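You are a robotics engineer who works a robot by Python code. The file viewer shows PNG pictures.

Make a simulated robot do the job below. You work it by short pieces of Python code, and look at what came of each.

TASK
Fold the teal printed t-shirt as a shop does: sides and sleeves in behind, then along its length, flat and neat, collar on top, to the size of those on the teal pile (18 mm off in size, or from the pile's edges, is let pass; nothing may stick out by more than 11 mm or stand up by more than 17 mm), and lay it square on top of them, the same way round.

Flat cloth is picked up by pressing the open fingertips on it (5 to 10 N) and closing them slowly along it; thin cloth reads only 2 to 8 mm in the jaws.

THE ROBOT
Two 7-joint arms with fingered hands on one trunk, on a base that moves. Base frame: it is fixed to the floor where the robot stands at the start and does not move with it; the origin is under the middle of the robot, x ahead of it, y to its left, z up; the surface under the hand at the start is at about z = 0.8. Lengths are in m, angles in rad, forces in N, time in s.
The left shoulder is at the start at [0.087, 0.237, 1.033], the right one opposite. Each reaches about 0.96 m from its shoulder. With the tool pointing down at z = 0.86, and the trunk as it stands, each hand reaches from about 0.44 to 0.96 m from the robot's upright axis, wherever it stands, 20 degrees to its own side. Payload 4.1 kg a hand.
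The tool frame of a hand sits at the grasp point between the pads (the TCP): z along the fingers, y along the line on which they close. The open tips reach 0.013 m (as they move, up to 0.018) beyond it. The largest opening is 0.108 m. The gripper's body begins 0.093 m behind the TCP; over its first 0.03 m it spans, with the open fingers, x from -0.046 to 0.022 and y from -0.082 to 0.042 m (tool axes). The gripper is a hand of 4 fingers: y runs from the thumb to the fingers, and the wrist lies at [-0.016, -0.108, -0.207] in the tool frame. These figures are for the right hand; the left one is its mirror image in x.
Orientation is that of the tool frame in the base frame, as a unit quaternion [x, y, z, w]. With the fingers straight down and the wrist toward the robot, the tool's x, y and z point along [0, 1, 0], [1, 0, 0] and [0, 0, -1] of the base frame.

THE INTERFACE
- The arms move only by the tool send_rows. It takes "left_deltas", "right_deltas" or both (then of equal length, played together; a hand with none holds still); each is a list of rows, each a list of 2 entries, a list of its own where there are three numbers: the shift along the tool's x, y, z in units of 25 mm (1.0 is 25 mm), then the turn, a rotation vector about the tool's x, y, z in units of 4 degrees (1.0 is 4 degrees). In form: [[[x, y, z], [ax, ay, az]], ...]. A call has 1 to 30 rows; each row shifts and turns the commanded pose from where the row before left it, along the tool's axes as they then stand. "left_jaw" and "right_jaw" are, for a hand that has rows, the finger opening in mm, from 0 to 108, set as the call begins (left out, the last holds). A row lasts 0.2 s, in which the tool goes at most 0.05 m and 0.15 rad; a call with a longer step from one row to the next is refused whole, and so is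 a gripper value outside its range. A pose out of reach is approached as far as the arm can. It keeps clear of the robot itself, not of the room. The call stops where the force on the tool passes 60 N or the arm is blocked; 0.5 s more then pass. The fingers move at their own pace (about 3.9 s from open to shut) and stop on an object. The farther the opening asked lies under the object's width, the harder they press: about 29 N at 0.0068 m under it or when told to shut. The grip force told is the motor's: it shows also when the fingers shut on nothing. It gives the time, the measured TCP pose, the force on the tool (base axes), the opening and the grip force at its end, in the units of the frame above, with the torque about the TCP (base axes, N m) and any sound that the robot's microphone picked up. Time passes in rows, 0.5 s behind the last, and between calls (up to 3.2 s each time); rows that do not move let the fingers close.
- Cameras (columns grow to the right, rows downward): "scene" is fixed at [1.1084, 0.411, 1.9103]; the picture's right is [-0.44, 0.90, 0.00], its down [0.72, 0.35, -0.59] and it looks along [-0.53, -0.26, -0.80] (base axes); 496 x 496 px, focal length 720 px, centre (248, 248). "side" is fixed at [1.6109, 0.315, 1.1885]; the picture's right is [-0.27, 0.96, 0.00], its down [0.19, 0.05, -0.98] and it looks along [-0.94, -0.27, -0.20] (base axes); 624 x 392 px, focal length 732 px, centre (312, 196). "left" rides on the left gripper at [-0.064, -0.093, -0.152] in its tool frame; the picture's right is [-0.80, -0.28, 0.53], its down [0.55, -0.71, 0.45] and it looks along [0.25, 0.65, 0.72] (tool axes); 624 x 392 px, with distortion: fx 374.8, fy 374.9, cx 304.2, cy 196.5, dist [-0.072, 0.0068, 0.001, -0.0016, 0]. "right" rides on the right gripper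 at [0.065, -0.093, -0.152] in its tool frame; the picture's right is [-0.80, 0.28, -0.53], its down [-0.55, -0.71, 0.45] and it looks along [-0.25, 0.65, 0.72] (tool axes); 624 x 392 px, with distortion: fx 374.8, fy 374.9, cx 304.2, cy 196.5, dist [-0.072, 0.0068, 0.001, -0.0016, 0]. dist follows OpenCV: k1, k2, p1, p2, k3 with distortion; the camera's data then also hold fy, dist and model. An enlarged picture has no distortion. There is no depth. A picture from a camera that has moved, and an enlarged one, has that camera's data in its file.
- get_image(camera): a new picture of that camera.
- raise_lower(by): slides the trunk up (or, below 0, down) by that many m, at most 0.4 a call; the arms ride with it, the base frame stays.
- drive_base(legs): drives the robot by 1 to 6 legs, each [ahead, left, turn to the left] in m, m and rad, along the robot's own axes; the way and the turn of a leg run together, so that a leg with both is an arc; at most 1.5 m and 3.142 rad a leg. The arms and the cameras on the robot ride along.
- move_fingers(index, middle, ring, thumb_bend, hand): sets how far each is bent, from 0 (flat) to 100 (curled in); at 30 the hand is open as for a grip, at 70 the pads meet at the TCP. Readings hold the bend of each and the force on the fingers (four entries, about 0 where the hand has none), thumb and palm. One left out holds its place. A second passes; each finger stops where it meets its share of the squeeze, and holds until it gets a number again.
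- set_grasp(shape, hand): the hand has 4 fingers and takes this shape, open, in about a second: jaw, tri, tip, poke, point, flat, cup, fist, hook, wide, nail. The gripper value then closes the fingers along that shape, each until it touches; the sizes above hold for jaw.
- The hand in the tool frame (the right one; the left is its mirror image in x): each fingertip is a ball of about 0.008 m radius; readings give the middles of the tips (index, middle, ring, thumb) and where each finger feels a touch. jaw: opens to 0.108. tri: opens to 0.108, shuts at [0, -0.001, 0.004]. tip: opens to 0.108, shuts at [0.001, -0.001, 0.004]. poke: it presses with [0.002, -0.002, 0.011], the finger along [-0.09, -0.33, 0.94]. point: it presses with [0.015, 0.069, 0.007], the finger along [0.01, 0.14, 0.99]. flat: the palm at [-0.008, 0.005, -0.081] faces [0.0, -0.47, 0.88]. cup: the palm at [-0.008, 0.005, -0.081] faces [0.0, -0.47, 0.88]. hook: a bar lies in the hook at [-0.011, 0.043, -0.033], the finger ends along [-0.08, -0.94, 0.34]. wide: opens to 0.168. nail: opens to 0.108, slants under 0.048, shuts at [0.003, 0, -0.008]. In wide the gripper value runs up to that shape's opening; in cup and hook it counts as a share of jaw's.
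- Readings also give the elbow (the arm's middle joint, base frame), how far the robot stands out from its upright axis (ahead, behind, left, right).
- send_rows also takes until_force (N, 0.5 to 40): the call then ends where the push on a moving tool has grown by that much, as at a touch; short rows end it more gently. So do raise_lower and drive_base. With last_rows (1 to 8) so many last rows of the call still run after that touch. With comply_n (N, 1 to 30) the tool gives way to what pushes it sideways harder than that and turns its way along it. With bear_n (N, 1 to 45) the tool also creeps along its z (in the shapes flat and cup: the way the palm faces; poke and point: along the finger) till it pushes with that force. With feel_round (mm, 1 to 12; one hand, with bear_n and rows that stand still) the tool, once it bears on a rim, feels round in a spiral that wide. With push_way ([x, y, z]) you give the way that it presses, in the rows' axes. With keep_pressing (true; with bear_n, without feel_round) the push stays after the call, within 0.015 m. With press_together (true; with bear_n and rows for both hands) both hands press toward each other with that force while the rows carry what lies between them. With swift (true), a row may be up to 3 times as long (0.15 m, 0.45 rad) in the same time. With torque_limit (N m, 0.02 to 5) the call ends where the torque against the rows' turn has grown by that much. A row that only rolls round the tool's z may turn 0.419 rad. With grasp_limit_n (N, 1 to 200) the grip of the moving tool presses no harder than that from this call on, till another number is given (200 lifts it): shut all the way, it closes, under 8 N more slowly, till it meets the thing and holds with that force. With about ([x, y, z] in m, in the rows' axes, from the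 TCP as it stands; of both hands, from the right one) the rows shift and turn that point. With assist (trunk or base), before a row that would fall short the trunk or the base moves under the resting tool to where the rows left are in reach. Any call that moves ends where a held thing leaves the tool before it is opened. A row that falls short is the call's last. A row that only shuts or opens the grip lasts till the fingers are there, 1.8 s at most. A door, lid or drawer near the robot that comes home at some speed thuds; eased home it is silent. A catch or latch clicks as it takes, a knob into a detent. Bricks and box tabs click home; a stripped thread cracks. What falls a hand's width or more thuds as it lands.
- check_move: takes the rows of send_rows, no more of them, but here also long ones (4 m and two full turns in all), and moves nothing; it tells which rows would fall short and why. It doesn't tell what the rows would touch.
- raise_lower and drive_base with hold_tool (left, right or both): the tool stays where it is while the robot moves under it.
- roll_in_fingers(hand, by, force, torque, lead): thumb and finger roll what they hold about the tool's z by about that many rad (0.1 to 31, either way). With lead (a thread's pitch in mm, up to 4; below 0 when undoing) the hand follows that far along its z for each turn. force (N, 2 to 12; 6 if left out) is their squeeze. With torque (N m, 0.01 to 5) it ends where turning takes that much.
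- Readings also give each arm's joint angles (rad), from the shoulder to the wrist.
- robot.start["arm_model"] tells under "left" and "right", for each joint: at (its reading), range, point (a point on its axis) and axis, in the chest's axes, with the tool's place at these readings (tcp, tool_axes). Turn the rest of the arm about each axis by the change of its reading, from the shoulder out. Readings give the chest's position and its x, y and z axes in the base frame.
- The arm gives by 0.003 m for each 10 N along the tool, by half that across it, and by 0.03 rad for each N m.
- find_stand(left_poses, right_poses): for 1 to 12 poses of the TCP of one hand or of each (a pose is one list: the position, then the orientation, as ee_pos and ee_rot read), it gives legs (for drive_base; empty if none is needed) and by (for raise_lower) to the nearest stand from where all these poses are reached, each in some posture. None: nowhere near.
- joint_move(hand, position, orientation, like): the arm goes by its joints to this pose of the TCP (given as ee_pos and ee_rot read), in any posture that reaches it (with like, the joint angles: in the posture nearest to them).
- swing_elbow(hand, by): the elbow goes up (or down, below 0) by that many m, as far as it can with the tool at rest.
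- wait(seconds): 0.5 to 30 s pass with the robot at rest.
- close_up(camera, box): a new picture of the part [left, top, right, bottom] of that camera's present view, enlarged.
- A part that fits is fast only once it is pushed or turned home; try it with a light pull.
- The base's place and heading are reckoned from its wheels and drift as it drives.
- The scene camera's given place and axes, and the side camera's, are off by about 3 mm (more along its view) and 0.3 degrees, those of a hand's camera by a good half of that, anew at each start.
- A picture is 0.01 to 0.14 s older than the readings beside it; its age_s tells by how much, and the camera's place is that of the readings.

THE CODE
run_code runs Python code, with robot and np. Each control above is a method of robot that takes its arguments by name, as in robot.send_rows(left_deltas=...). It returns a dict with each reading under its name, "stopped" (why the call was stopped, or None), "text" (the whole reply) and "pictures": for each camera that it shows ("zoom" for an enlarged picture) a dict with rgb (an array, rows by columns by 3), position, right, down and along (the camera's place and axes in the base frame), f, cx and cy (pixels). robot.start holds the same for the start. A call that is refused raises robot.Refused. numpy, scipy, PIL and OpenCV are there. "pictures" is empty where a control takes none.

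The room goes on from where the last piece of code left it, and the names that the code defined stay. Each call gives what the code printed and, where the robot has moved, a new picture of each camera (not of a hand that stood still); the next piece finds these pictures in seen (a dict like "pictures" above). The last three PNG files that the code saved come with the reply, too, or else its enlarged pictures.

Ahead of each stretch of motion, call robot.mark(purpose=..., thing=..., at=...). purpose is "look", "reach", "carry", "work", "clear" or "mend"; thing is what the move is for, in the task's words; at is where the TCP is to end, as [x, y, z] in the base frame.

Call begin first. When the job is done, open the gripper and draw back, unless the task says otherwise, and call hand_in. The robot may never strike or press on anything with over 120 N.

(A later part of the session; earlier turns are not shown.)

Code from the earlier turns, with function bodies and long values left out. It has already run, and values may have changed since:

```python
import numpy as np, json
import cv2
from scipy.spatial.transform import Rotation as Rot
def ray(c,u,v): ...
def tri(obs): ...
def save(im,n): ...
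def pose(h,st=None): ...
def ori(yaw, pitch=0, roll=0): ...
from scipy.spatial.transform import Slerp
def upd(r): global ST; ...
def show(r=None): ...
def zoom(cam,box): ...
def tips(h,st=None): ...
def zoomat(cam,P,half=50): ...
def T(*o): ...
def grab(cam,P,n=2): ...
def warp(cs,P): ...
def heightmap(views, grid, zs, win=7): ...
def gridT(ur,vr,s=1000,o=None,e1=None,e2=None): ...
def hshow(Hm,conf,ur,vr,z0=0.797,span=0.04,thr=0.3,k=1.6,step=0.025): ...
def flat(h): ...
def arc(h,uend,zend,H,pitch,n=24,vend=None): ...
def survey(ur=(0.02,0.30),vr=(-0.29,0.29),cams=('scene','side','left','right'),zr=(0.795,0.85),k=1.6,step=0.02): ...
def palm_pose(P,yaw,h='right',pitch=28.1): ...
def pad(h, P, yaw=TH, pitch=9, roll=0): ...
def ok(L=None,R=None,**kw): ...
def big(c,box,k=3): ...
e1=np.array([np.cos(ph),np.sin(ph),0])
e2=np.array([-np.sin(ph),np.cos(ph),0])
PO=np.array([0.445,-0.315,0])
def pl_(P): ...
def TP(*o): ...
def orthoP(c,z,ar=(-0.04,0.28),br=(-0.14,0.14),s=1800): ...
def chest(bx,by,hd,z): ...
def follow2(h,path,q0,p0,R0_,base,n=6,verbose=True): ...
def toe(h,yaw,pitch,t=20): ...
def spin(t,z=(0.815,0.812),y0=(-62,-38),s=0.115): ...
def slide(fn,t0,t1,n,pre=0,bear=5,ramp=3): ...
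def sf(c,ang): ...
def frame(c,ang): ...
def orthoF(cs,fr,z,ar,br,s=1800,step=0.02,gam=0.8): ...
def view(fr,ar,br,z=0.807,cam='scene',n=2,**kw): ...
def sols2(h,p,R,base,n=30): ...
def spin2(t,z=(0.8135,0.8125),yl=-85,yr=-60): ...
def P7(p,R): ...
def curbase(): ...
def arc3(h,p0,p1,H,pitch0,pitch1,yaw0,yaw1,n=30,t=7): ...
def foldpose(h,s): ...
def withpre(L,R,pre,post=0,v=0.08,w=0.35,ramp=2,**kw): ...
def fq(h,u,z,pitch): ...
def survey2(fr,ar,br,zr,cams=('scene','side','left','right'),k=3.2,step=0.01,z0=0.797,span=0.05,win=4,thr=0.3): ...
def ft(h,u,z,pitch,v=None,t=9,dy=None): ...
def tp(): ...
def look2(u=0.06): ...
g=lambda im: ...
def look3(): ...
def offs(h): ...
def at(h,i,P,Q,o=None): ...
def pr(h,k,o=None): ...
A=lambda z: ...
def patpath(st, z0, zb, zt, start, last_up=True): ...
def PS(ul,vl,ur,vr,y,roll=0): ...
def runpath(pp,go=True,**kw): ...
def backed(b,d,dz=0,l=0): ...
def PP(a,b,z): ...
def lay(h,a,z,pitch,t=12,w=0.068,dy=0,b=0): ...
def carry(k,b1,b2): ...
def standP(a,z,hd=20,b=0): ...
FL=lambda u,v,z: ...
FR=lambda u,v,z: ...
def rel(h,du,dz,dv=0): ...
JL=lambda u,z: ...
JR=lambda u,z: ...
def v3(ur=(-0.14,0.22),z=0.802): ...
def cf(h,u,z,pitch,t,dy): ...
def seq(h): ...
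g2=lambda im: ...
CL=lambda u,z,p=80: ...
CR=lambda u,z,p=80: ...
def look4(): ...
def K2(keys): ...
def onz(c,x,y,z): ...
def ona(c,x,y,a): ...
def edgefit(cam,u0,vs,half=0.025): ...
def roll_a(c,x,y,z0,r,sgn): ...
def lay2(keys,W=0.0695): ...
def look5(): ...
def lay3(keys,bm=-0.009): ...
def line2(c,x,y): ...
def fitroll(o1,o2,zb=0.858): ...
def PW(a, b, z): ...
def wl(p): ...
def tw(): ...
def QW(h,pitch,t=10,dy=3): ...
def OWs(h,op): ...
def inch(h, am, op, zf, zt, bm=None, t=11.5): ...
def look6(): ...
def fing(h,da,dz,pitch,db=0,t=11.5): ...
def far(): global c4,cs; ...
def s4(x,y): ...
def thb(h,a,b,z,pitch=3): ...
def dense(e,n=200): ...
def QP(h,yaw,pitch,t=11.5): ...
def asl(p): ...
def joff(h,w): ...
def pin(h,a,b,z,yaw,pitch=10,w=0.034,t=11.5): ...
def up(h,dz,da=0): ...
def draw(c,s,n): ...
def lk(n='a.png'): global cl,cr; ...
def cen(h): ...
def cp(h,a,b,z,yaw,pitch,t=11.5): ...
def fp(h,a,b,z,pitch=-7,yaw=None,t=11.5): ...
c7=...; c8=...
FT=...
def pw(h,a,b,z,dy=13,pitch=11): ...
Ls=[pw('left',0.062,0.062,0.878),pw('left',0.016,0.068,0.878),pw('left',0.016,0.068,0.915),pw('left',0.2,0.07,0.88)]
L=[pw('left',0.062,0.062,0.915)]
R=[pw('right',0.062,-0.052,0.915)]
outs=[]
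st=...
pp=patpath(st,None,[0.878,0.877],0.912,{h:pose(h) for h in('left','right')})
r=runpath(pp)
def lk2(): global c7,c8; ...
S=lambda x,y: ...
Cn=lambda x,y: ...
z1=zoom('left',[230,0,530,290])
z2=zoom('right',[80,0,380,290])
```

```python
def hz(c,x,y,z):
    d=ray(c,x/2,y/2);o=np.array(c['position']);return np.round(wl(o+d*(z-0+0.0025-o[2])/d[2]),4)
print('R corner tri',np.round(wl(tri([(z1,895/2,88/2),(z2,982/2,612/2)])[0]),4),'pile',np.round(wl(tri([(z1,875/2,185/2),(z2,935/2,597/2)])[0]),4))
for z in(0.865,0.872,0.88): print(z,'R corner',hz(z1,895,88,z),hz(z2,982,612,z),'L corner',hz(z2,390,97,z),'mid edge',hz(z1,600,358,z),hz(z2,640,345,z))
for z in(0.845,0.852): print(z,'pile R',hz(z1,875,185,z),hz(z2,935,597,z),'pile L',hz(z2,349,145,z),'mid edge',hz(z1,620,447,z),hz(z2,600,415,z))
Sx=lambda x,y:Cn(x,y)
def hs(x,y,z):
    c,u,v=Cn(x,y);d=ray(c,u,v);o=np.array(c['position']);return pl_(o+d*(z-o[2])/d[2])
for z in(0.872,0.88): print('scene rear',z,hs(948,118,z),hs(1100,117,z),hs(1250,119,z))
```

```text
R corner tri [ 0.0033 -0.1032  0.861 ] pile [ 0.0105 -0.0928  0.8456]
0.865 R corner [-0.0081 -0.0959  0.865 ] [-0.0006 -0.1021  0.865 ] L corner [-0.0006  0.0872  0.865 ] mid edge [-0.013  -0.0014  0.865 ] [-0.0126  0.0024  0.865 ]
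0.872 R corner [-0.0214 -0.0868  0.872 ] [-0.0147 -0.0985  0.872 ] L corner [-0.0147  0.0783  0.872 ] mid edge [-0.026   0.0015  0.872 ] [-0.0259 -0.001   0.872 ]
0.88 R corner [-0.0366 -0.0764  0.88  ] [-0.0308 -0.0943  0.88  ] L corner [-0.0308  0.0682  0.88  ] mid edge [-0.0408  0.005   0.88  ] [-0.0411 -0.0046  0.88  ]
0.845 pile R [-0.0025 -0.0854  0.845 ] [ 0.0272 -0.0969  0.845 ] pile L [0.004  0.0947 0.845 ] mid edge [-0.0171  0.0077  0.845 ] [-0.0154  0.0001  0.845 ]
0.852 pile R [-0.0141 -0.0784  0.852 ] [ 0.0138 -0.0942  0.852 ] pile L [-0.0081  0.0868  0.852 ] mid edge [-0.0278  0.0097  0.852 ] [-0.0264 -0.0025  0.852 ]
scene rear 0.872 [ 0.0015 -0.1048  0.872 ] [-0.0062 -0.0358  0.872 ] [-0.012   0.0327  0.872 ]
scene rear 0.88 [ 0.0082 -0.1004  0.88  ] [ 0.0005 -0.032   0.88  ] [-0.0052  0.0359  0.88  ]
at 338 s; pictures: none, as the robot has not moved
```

```python
def seq(h,keys):
    # keys: list of (pose,n rows)
    out=[];cur=pose(h)
    for P,n in keys:
        sl=Slerp([0,1],Rot.concatenate([cur[1],P[1]]))
        for i in range(1,n+1): out.append((cur[0]+(P[0]-cur[0])*i/n,sl(i/n)))
        cur=P
    return out
pp={}
for h,b in(('left',0.056),('right',-0.064)):
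    pp[h]=seq(h,[(pw(h,0.06,b,0.912,13,12),2),(pw(h,0.071,b,0.90,13,10),1),(pw(h,0.071,b,0.885,13,10),1),(pw(h,0.071,b,0.8772,13,10),2),(pw(h,0.071,b+0.009,0.8772,13,10),4)])
robot.mark(purpose='mend',thing='teal t-shirt, square it on the pile',at=pp['left'][-1][0].tolist())
r=runpath(pp);tw();lk2();far()
outs=[]
for cam in('left','right'):
    o_,m_=view((PO-0.006*e2,e1,e2),(-0.06,0.26),(-0.13,0.13),z=0.872,cam=cam,s=2400);outs.append(o_)
save(g(np.hstack(outs)),'b.png')
```

```text
10 every row is in reach
left fingertips at the last pose, as now bent (base frame): [[0.483, -0.26, 0.884], [0.492, -0.236, 0.88], [0.479, -0.213, 0.883], [0.433, -0.267, 0.878]]
right fingertips at the last pose, as now bent (base frame): [[0.508, -0.334, 0.88], [0.533, -0.347, 0.88], [0.538, -0.372, 0.883], [0.467, -0.359, 0.878]]
stopped: None t 340.3 chest [-0.1359, -0.5357, 1.177]
left uvz [-0.0036 -0.4088  0.8395] xy [ 0.3847 -0.259 ] F [0.7, -0.3, 0.5] open 0.0 grip 0.1 ff [0.1, 0.0, 0.0, 0.0, 0.0, 0.0] q [0.77, 0.773, -1.203, 2.161, 0.185, -1.325, 1.307]
right uvz [ 0.028  -0.5519  0.8402] xy [ 0.4346 -0.3968] F [0.5, -1.5, 1.6] open 0.0 grip 0.1 ff [0.0, 0.0, 0.1, 0.1, 0.0, 0.0] q [1.031, 0.813, -1.508, 2.155, 0.199, -1.29, 1.613]
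left err [ 0.3 -0.3  0.5]
right err [0.2 0.  1.2]
left [[0.055, 0.0428, 0.8813], [0.0711, 0.0632, 0.8783], [0.0659, 0.0885, 0.8816], [0.0058, 0.052, 0.8779]] 0.0 [0.0, 0.0, 0.0, 70.0] [0.1, 0.0, 0.0, 0.0, 0.0, 0.0]
right [[0.0546, -0.0343, 0.8817], [0.0721, -0.0554, 0.8799], [0.0673, -0.0809, 0.8826], [0.0063, -0.0446, 0.8772]] 0.0 [0.0, 0.0, 0.0, 30.0] [0.0, 0.0, 0.1, 0.1, 0.0, 0.0]
at 340 s; pictures: scene, right, left, side, c.png, a.png, b.png
```

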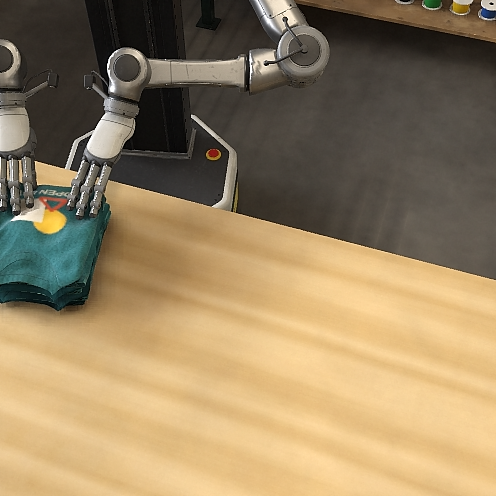

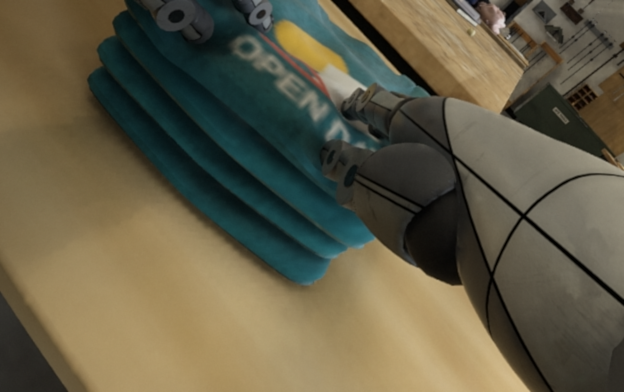

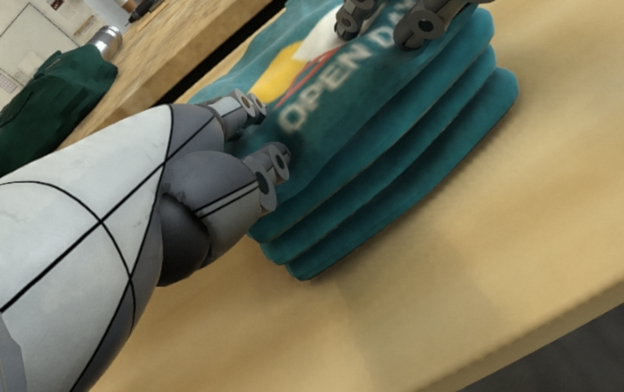

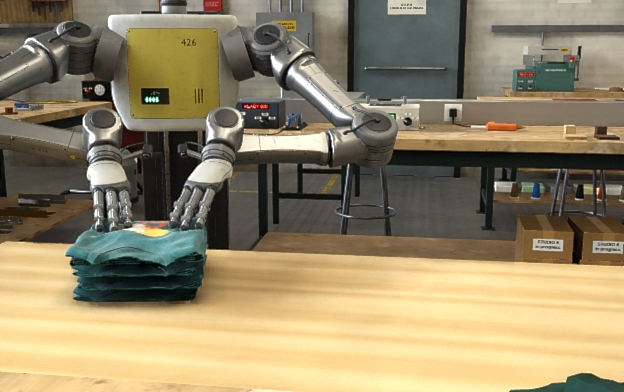

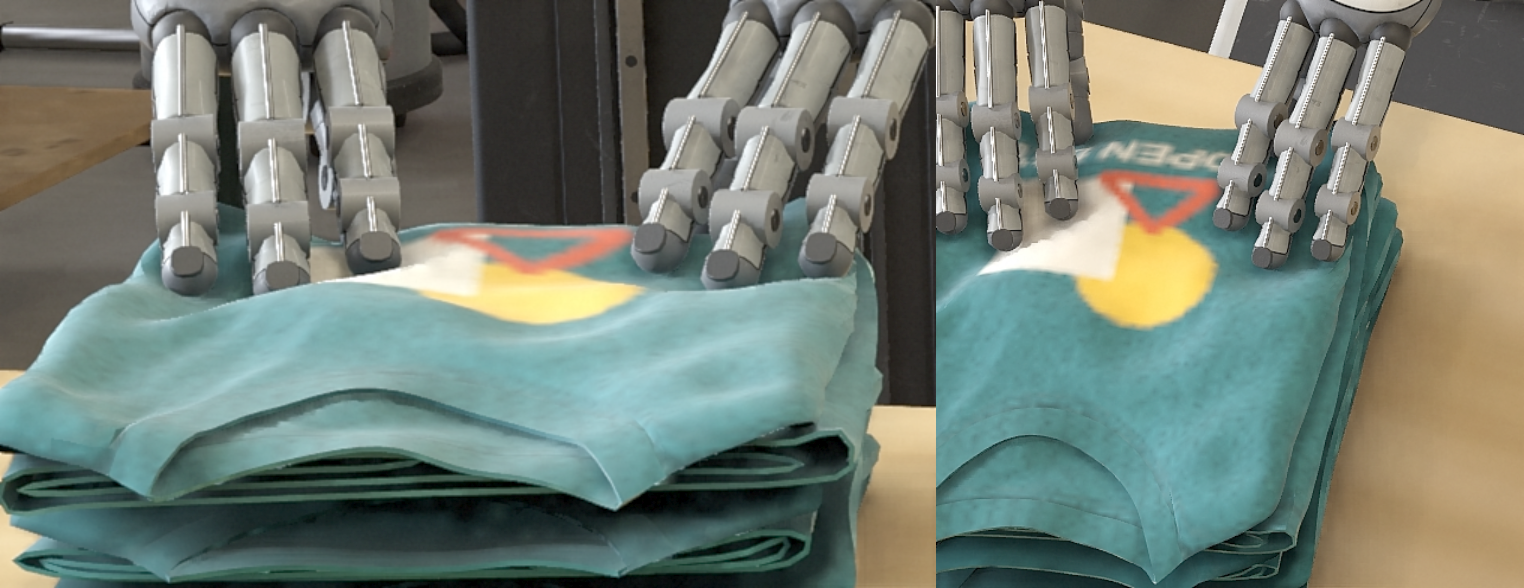

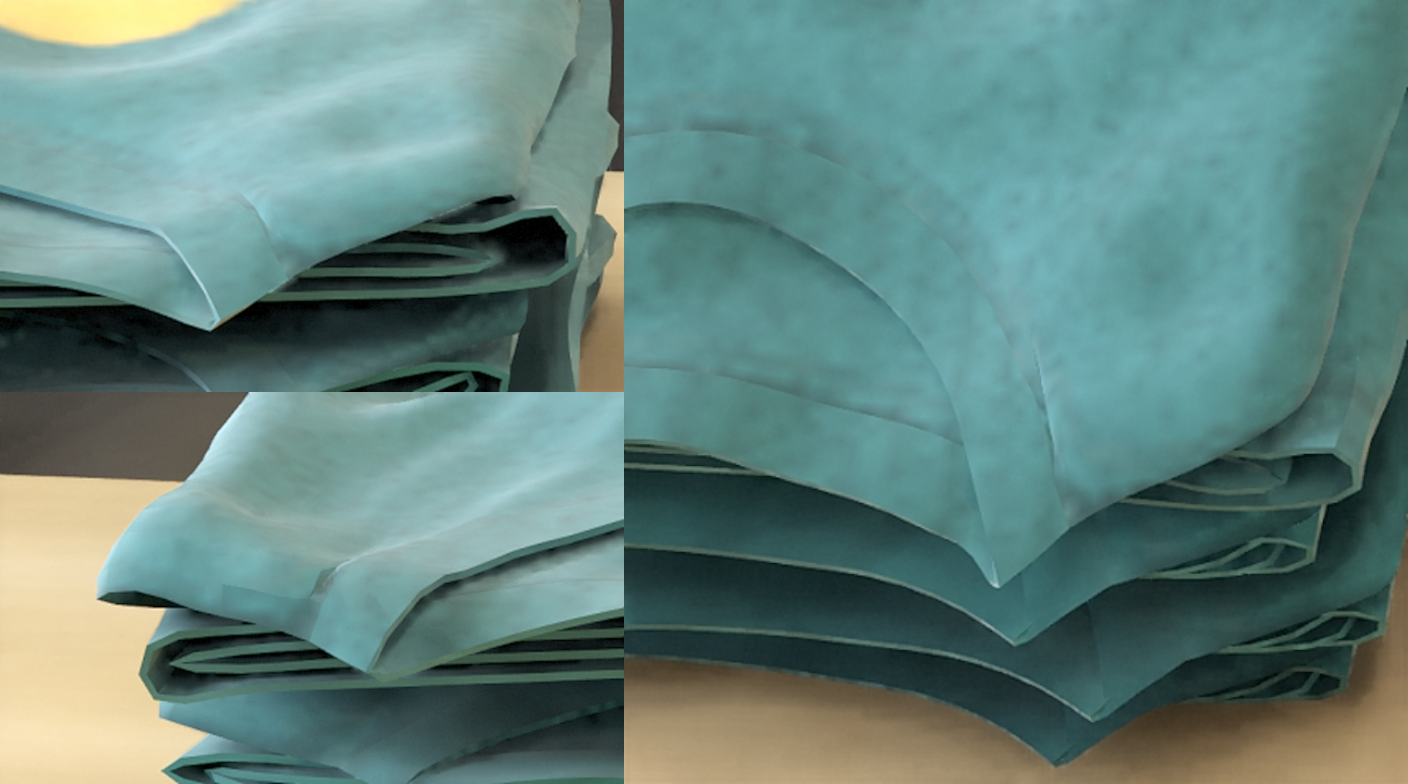

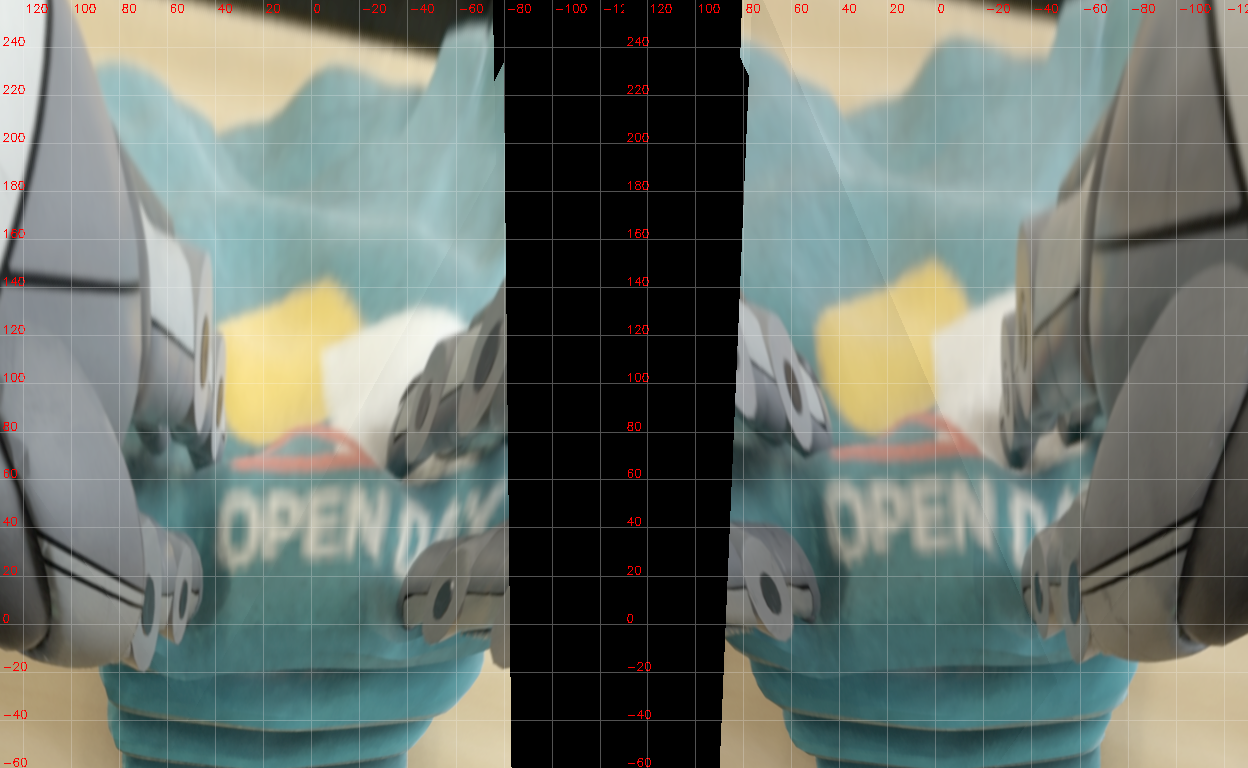

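```python
pp={}
for h,b,bs,as_ in(('left',0.065,0.066,0.185),('right',-0.055,-0.074,0.195)):
    pp[h]=seq(h,[(pw(h,0.071,b+0.0045,0.8768,13,10),2),(pw(h,0.071,b+0.0045,0.8768,13,10),1),(pw(h,0.071,b+0.0045,0.887,13,10),1),(pw(h,0.073,b+0.0045,0.905,13,9),1),(pw(h,0.09,(b+bs)/2,0.93,13,2),2),(pw(h,0.12,bs,0.945,13,-10),3)])
robot.mark(purpose='mend',thing='teal t-shirt, square it on the pile',at=pp['left'][-1][0].tolist())
r=runpath(pp);tw();lk2();far()
outs=[]
for cam in('left','right'):
    o_,m_=view((PO-0.006*e2,e1,e2),(-0.06,0.26),(-0.13,0.13),z=0.874,cam=cam,s=2400);outs.append(o_)
save(g(np.hstack(outs)),'b.png')
```

```text
10 every row is in reach
left fingertips at the last pose, as now bent (base frame): [[0.531, -0.242, 0.955], [0.538, -0.217, 0.947], [0.526, -0.194, 0.954], [0.483, -0.249, 0.968]]
right fingertips at the last pose, as now bent (base frame): [[0.565, -0.333, 0.953], [0.586, -0.348, 0.946], [0.592, -0.372, 0.952], [0.523, -0.358, 0.965]]
stopped: None t 343.0 chest [-0.1346, -0.5351, 1.1768]
left uvz [ 0.0373 -0.3969  0.9462] xy [ 0.4237 -0.2419] F [0.0, 0.6, -2.1] open 0.0 grip 0.1 ff [0.0, 0.1, 0.1, 0.0, 0.1, 0.0] q [1.115, 0.766, -1.018, 2.012, 0.946, -1.538, 1.133]
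right uvz [ 0.0739 -0.5624  0.9459] xy [ 0.4815 -0.4013] F [-0.2, 0.3, 0.0] open 0.1037 grip 0.0 ff [0.0, 0.1, 0.0, 0.0, 0.0, 0.0] q [1.367, 0.88, -1.356, 2.028, 1.052, -1.292, 1.29]
left err [ 0.7  0.5 -0.4]
right err [ 0.6  1.1 -0.7]
left [[0.1069, 0.0451, 0.9509], [0.1213, 0.0671, 0.9435], [0.1174, 0.0909, 0.9512], [0.0579, 0.0546, 0.9634]] 0.0 [0.0, 0.0, 0.0, 30.0] [0.0, 0.1, 0.1, 0.0, 0.1, 0.0]
right [[0.1068, -0.0502, 0.9514], [0.1207, -0.0734, 0.9425], [0.1192, -0.0974, 0.9499], [0.0593, -0.0619, 0.9628]] 0.1037 [0.0, 0.0, 0.0, 30.0] [0.0, 0.1, 0.0, 0.0, 0.0, 0.0]
at 343 s; pictures: scene, right, left, side, c.png, a.png, b.png
```

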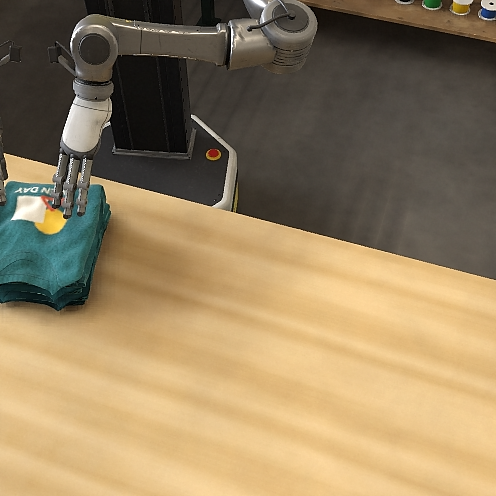

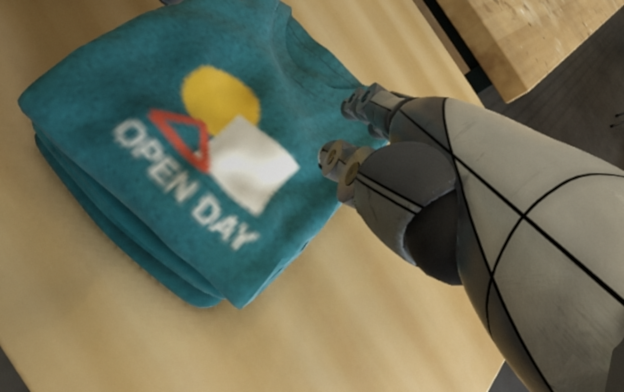

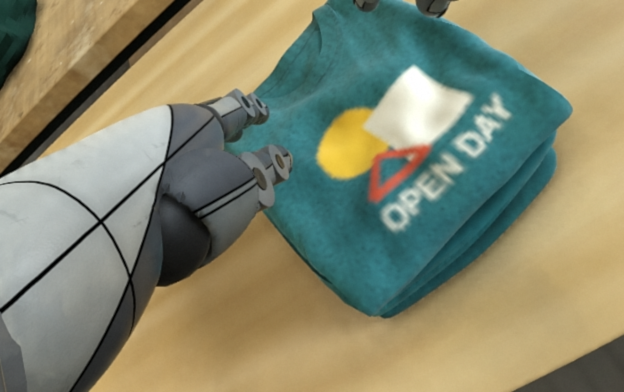

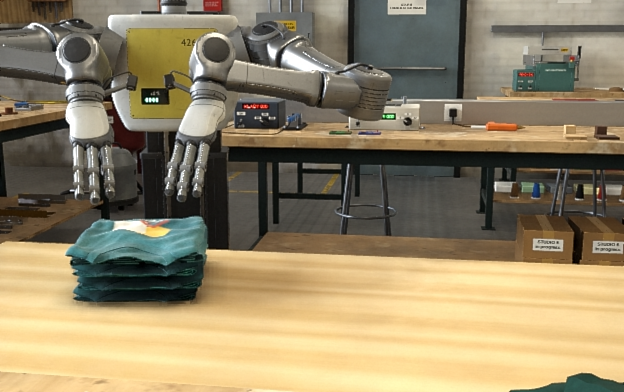

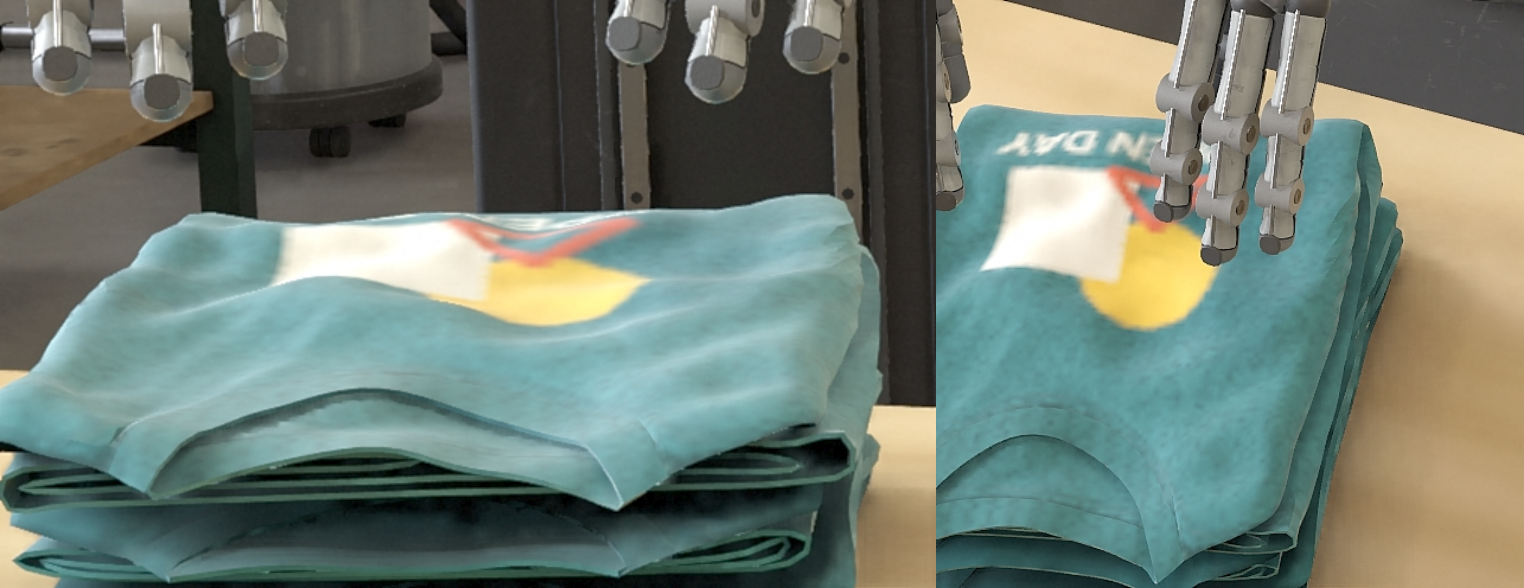

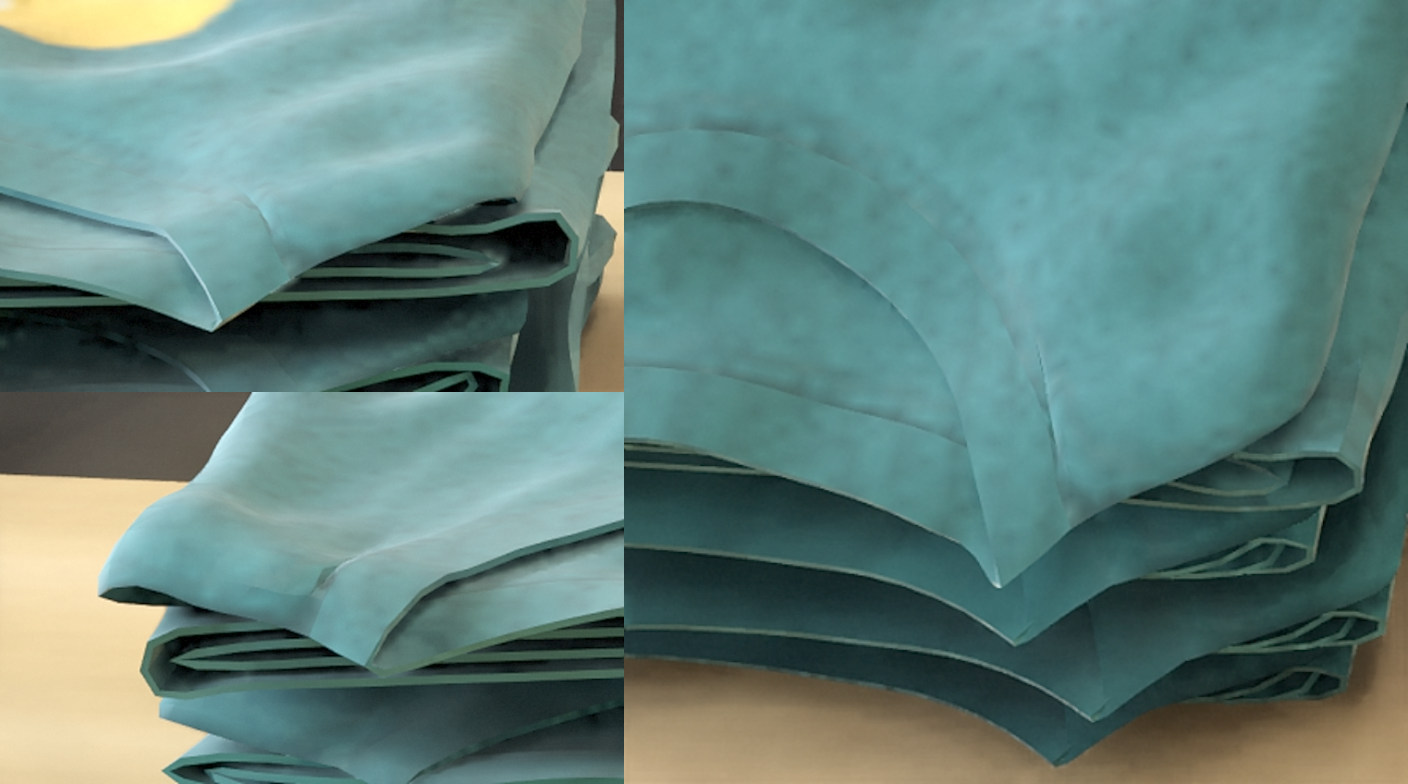

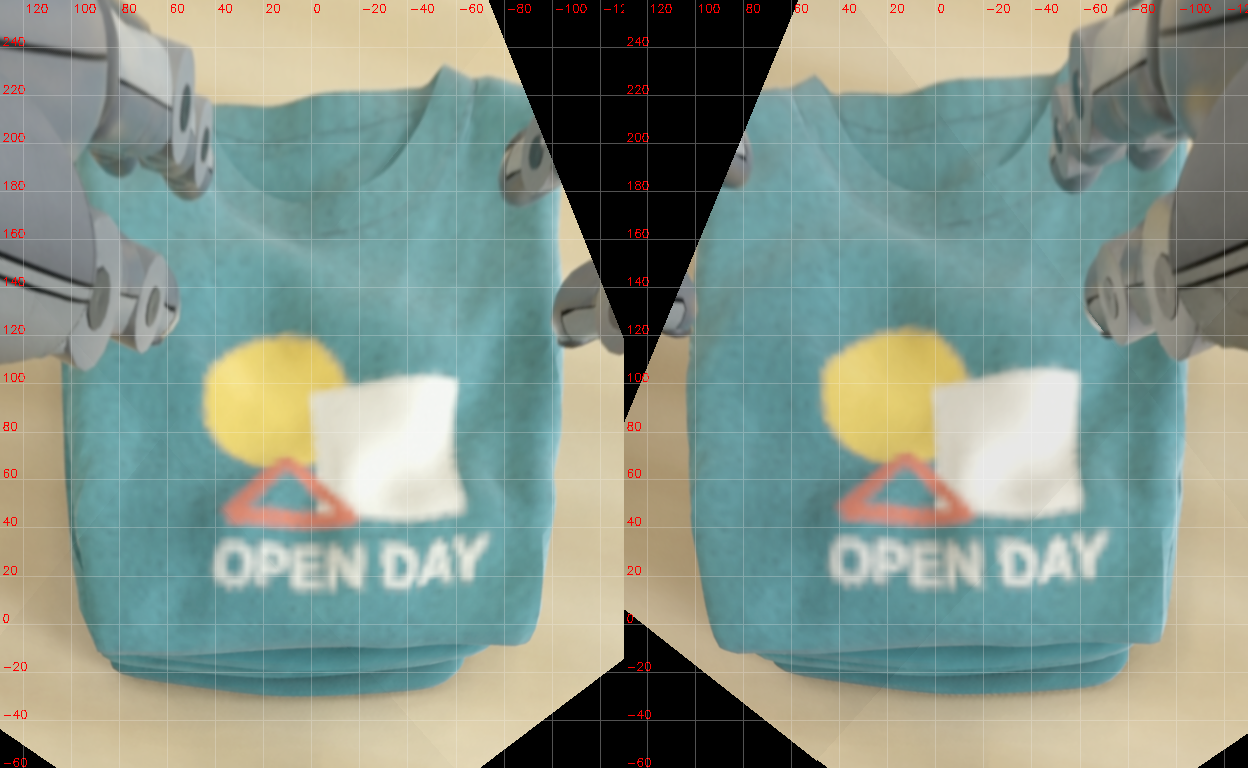

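```python
pp={}
for h,b,a_,z in(('left',0.054,0.18,0.8785),('right',-0.074,0.192,0.8785)):
    pp[h]=seq(h,[(pw(h,0.16,b,0.925,13,2),2),(pw(h,a_,b,0.903,13,9),2),(pw(h,a_,b,0.886,13,9),1),(pw(h,a_,b,z,13,9),2),(pw(h,a_+0.001,b+0.009,z,13,9),4)])
robot.mark(purpose='mend',thing='teal t-shirt, square it on the pile',at=pp['left'][-1][0].tolist())
r=runpath(pp);tw();lk2();far()
outs=[]
for cam in('left','right'):
    o_,m_=view((PO-0.006*e2,e1,e2),(-0.06,0.26),(-0.13,0.13),z=0.874,cam=cam,s=2400);outs.append(o_)
save(g(np.hstack(outs)),'b.png')
```

```text
11 every row is in reach
left fingertips at the last pose, as now bent (base frame): [[0.587, -0.226, 0.886], [0.596, -0.2, 0.882], [0.582, -0.178, 0.885], [0.537, -0.233, 0.881]]
right fingertips at the last pose, as now bent (base frame): [[0.629, -0.303, 0.885], [0.651, -0.318, 0.881], [0.656, -0.342, 0.885], [0.586, -0.329, 0.88]]
stopped: None t 345.7 chest [-0.135, -0.5355, 1.1774]
left uvz [ 0.1025 -0.388   0.8432] xy [ 0.4872 -0.2246] F [0.0, -3.2, 0.4] open 0.0 grip 0.1 ff [0.0, 0.0, 0.0, 0.0, 0.0, 0.0] q [0.897, 0.695, -1.143, 1.836, 0.36, -1.155, 1.176]
right uvz [ 0.1491 -0.5377  0.8423] xy [ 0.5529 -0.367 ] F [1.5, -1.3, 1.4] open 0.1037 grip 0.1 ff [0.1, 0.1, 0.0, 0.0, 0.1, 0.0] q [1.103, 0.759, -1.426, 1.798, 0.387, -1.031, 1.426]
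left err [-0.9 -0.4  1. ]
right err [ 0.6 -0.9  0.1]
left [[0.164, 0.0417, 0.8833], [0.1804, 0.0633, 0.8794], [0.1746, 0.0875, 0.8837], [0.1145, 0.0506, 0.8797]] 0.0 [0.0, 0.0, 0.0, 70.0] [0.0, 0.0, 0.0, 0.0, 0.0, 0.0]
right [[0.1767, -0.0444, 0.8843], [0.1937, -0.0669, 0.8792], [0.189, -0.0926, 0.8826], [0.1263, -0.0558, 0.8782]] 0.1037 [0.0, 0.0, 0.0, 71.0] [0.1, 0.1, 0.0, 0.0, 0.1, 0.0]
at 346 s; pictures: scene, right, left, side, c.png, a.png, b.png
```

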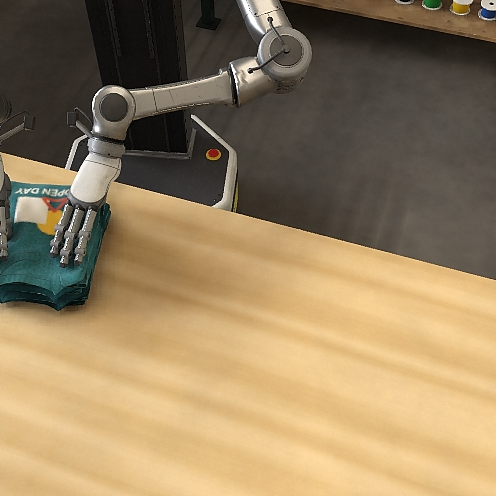

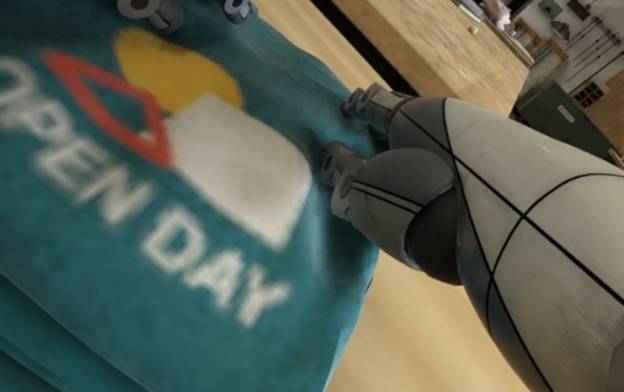

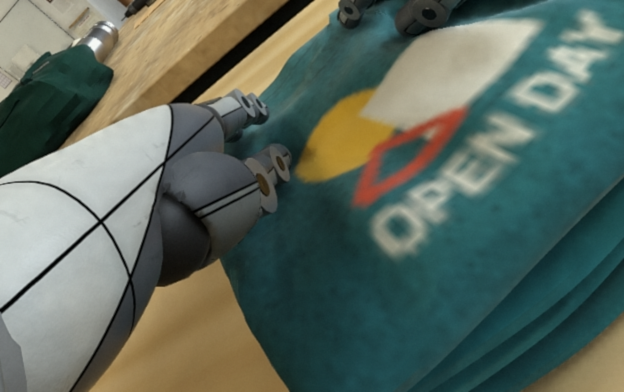

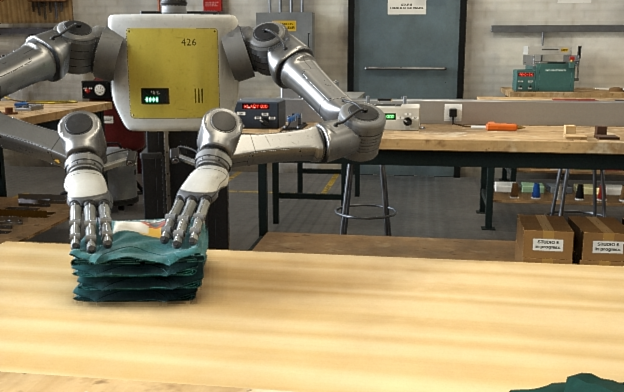

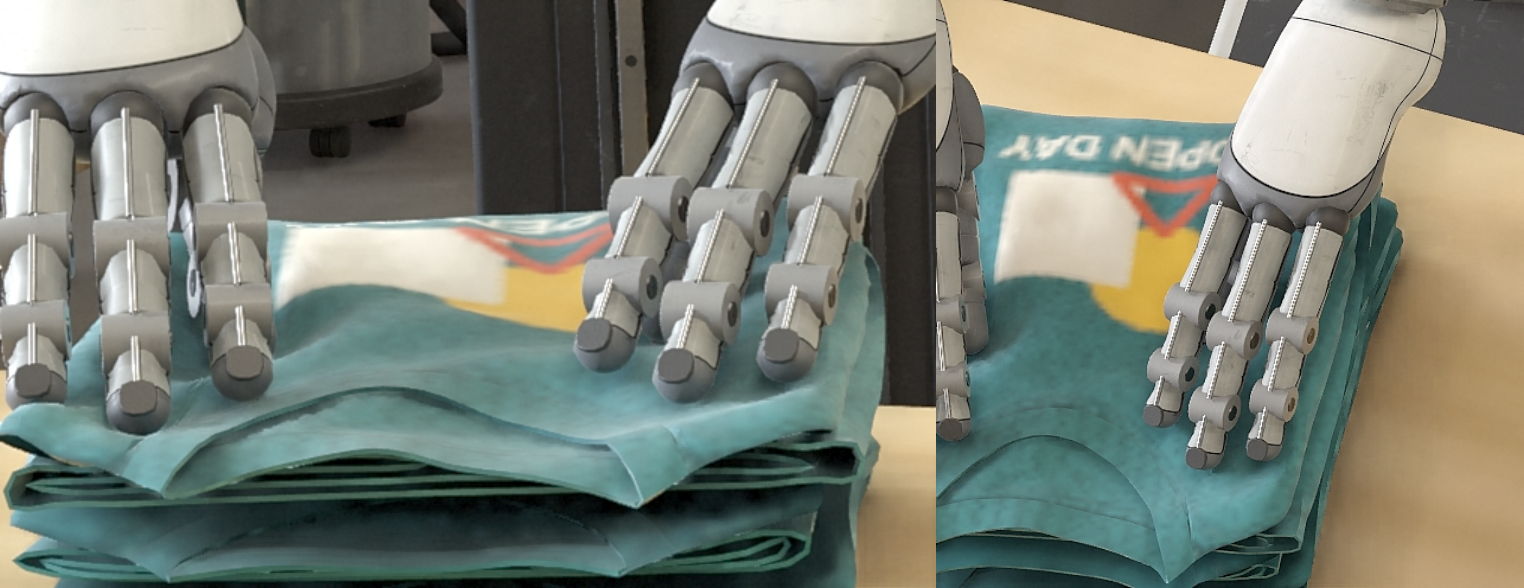

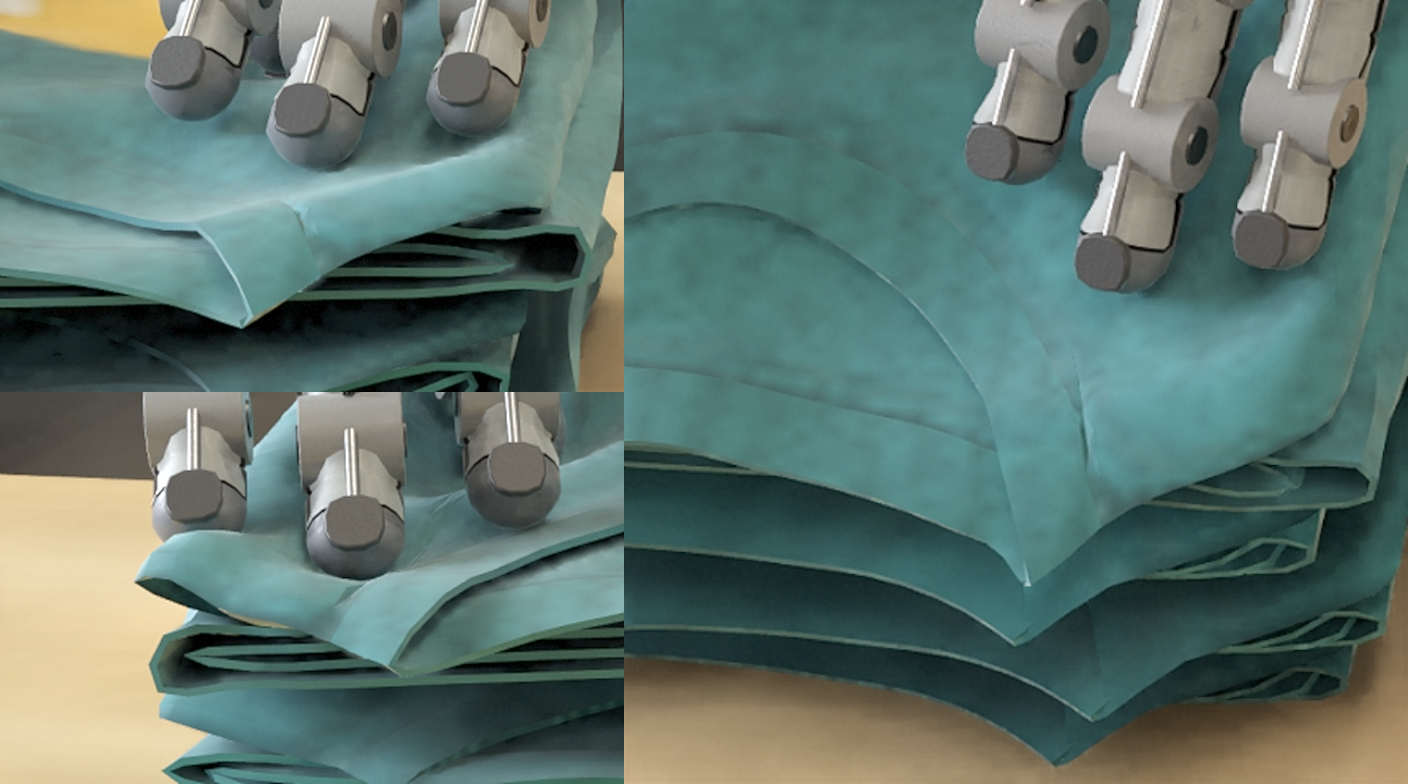

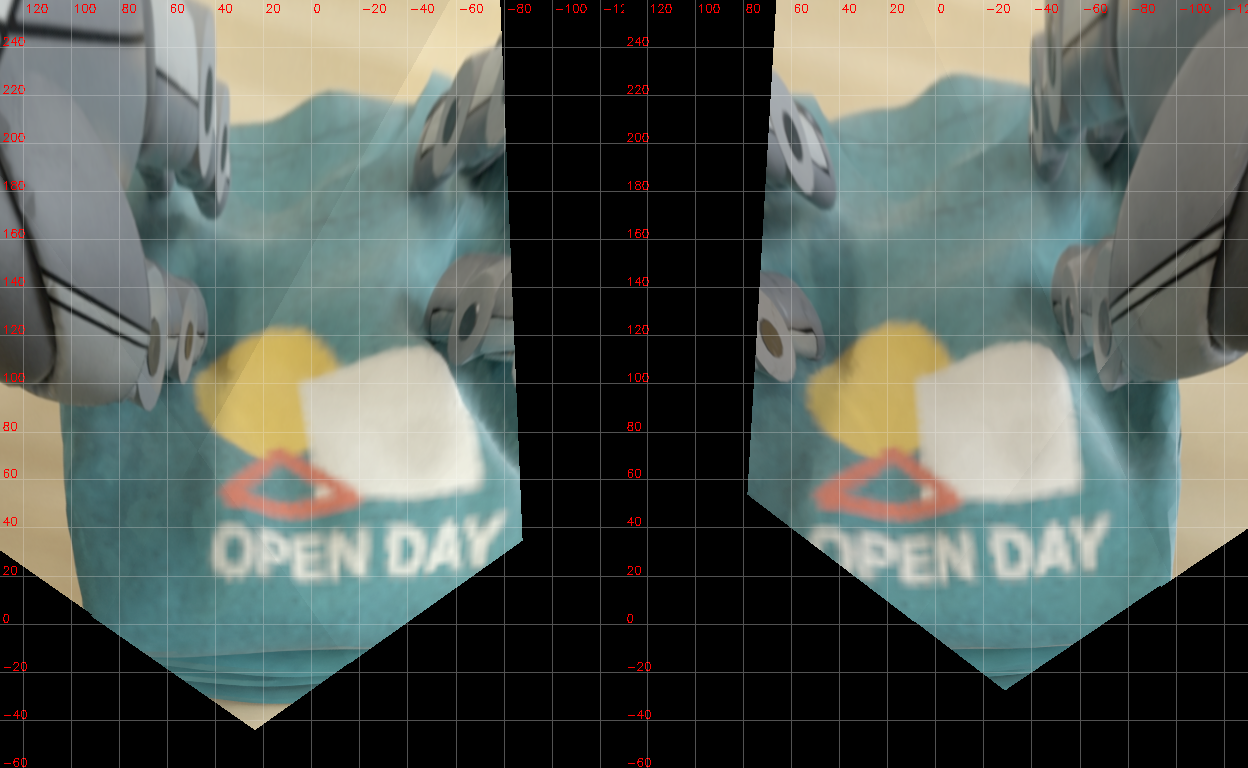

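```python
def side_pose(h,a,b,z,dy=2,pitch=9,roll=15):
    # pose that puts the index fingertip's centre at (a,b,z); outer side of the hand lower
    s=-1 if h=='left' else 1
    Q=ori(19.5+s*dy,pitch,s*roll);return PW(a,b,z)-Q.apply(FT['right'][0]*[s,1,1]),Q
for h,a_,b in(('left',0.195,0.106),('right',0.115,-0.103)):
    s=-1 if h=='left' else 1;P=side_pose(h,a_,b,0.866)
    print(h,[np.round(wl(P[0]+P[1].apply(x*[s,1,1])),3).tolist() for x in FT['right']],'cam',np.round(wl(P[0]+P[1].apply([0.065*s,-0.093,-0.152])),3))
L=[pw('left',0.181,0.063,0.90,13,9),side_pose('left',0.185,0.10,0.925,6,5,8),side_pose('left',0.195,0.13,0.905)]
R=[pw('right',0.193,-0.065,0.90,13,9),side_pose('right',0.15,-0.10,0.925,6,5,8),side_pose('right',0.115,-0.127,0.905)]
ok(L+[side_pose('left',0.195,0.127,0.866),side_pose('left',0.195,0.106,0.866)],R+[side_pose('right',0.115,-0.125,0.868),side_pose('right',0.115,-0.103,0.868)],v=0.08)
```

```text
left [[0.195, 0.106, 0.866], [0.206, 0.128, 0.855], [0.198, 0.153, 0.852], [0.144, 0.105, 0.861]] cam [-0.021  0.087  0.969]
right [[0.115, -0.103, 0.866], [0.126, -0.125, 0.855], [0.117, -0.15, 0.852], [0.064, -0.103, 0.861]] cam [-0.1   -0.085  0.969]
16 rows; every row is in reach
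at 346 s; pictures: scene, side
```

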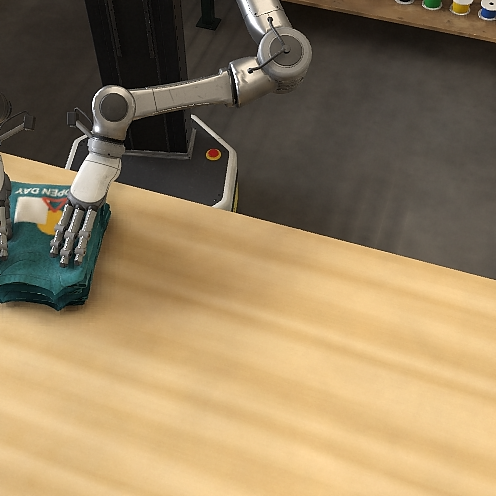

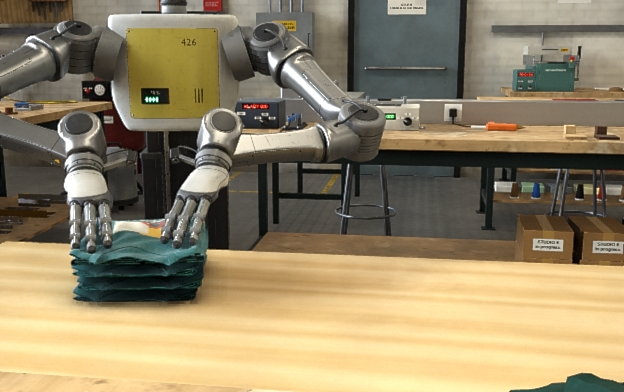

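```python
def sp(h,a,b,z): return side_pose(h,a,b,z,2,3.5,15)
L=[pw('left',0.181,0.063,0.90,13,9),side_pose('left',0.187,0.09,0.925,6,5,8),sp('left',0.195,0.128,0.905)]
R=[pw('right',0.193,-0.065,0.90,13,9),side_pose('right',0.155,-0.09,0.925,6,5,8),sp('right',0.115,-0.124,0.905)]
robot.mark(purpose='mend',thing='teal t-shirt, tuck in the sides',at=L[-1][0].tolist())
r=withpre(L,R,0,v=0.09,w=0.4);tw();lk2();far()
outs=[]
for cam in('left','right'):
    o_,m_=view((PO-0.006*e2,e1,e2),(-0.06,0.26),(-0.13,0.13),z=0.870,cam=cam,s=2400);outs.append(o_)
save(g(np.hstack(outs)),'b.png')
for h in('left','right'):
    s=-1 if h=='left' else 1;P=pose(h);print(h,'cam now',np.round(wl(P[0]+P[1].apply([0.065*s,-0.093,-0.152])),3))
```

```text
stopped: None t 348.3 chest [-0.1351, -0.5353, 1.1774]
left uvz [ 0.1109 -0.3247  0.8709] xy [ 0.4874 -0.1608] F [0.8, -0.6, -0.1] open 0.0 grip 0.0 ff [0.1, 0.0, 0.0, 0.0, 0.0, 0.0] q [0.853, 0.808, -0.97, 1.819, 0.613, -1.072, 1.241]
right uvz [ 0.0899 -0.6025  0.8719] xy [ 0.5026 -0.439 ] F [0.7, 0.5, -0.5] open 0.1037 grip 0.1 ff [0.1, 0.0, 0.1, 0.0, 0.1, 0.1] q [0.991, 0.991, -1.309, 2.093, 0.49, -1.049, 1.639]
left err mm [-0.1  0.8 -0.9] 10 rows
right err mm [-0.9  0.7  0.1] 10 rows
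left [[0.1952, 0.1292, 0.9033], [0.2066, 0.1514, 0.8921], [0.1968, 0.1746, 0.8915], [0.1441, 0.1293, 0.9044]] 0.0 [0.0, 0.0, 0.0, 30.0] [0.1, 0.0, 0.0, 0.0, 0.0, 0.0]
right [[0.1143, -0.1223, 0.905], [0.126, -0.1451, 0.8922], [0.1169, -0.169, 0.8912], [0.064, -0.1242, 0.9045]] 0.1037 [0.0, 0.0, 0.0, 30.0] [0.1, 0.0, 0.1, 0.0, 0.1, 0.1]
left cam now [-0.01   0.114  1.026]
right cam now [-0.09  -0.109  1.028]
at 348 s; pictures: scene, right, left, side, c.png, a.png, b.png
```

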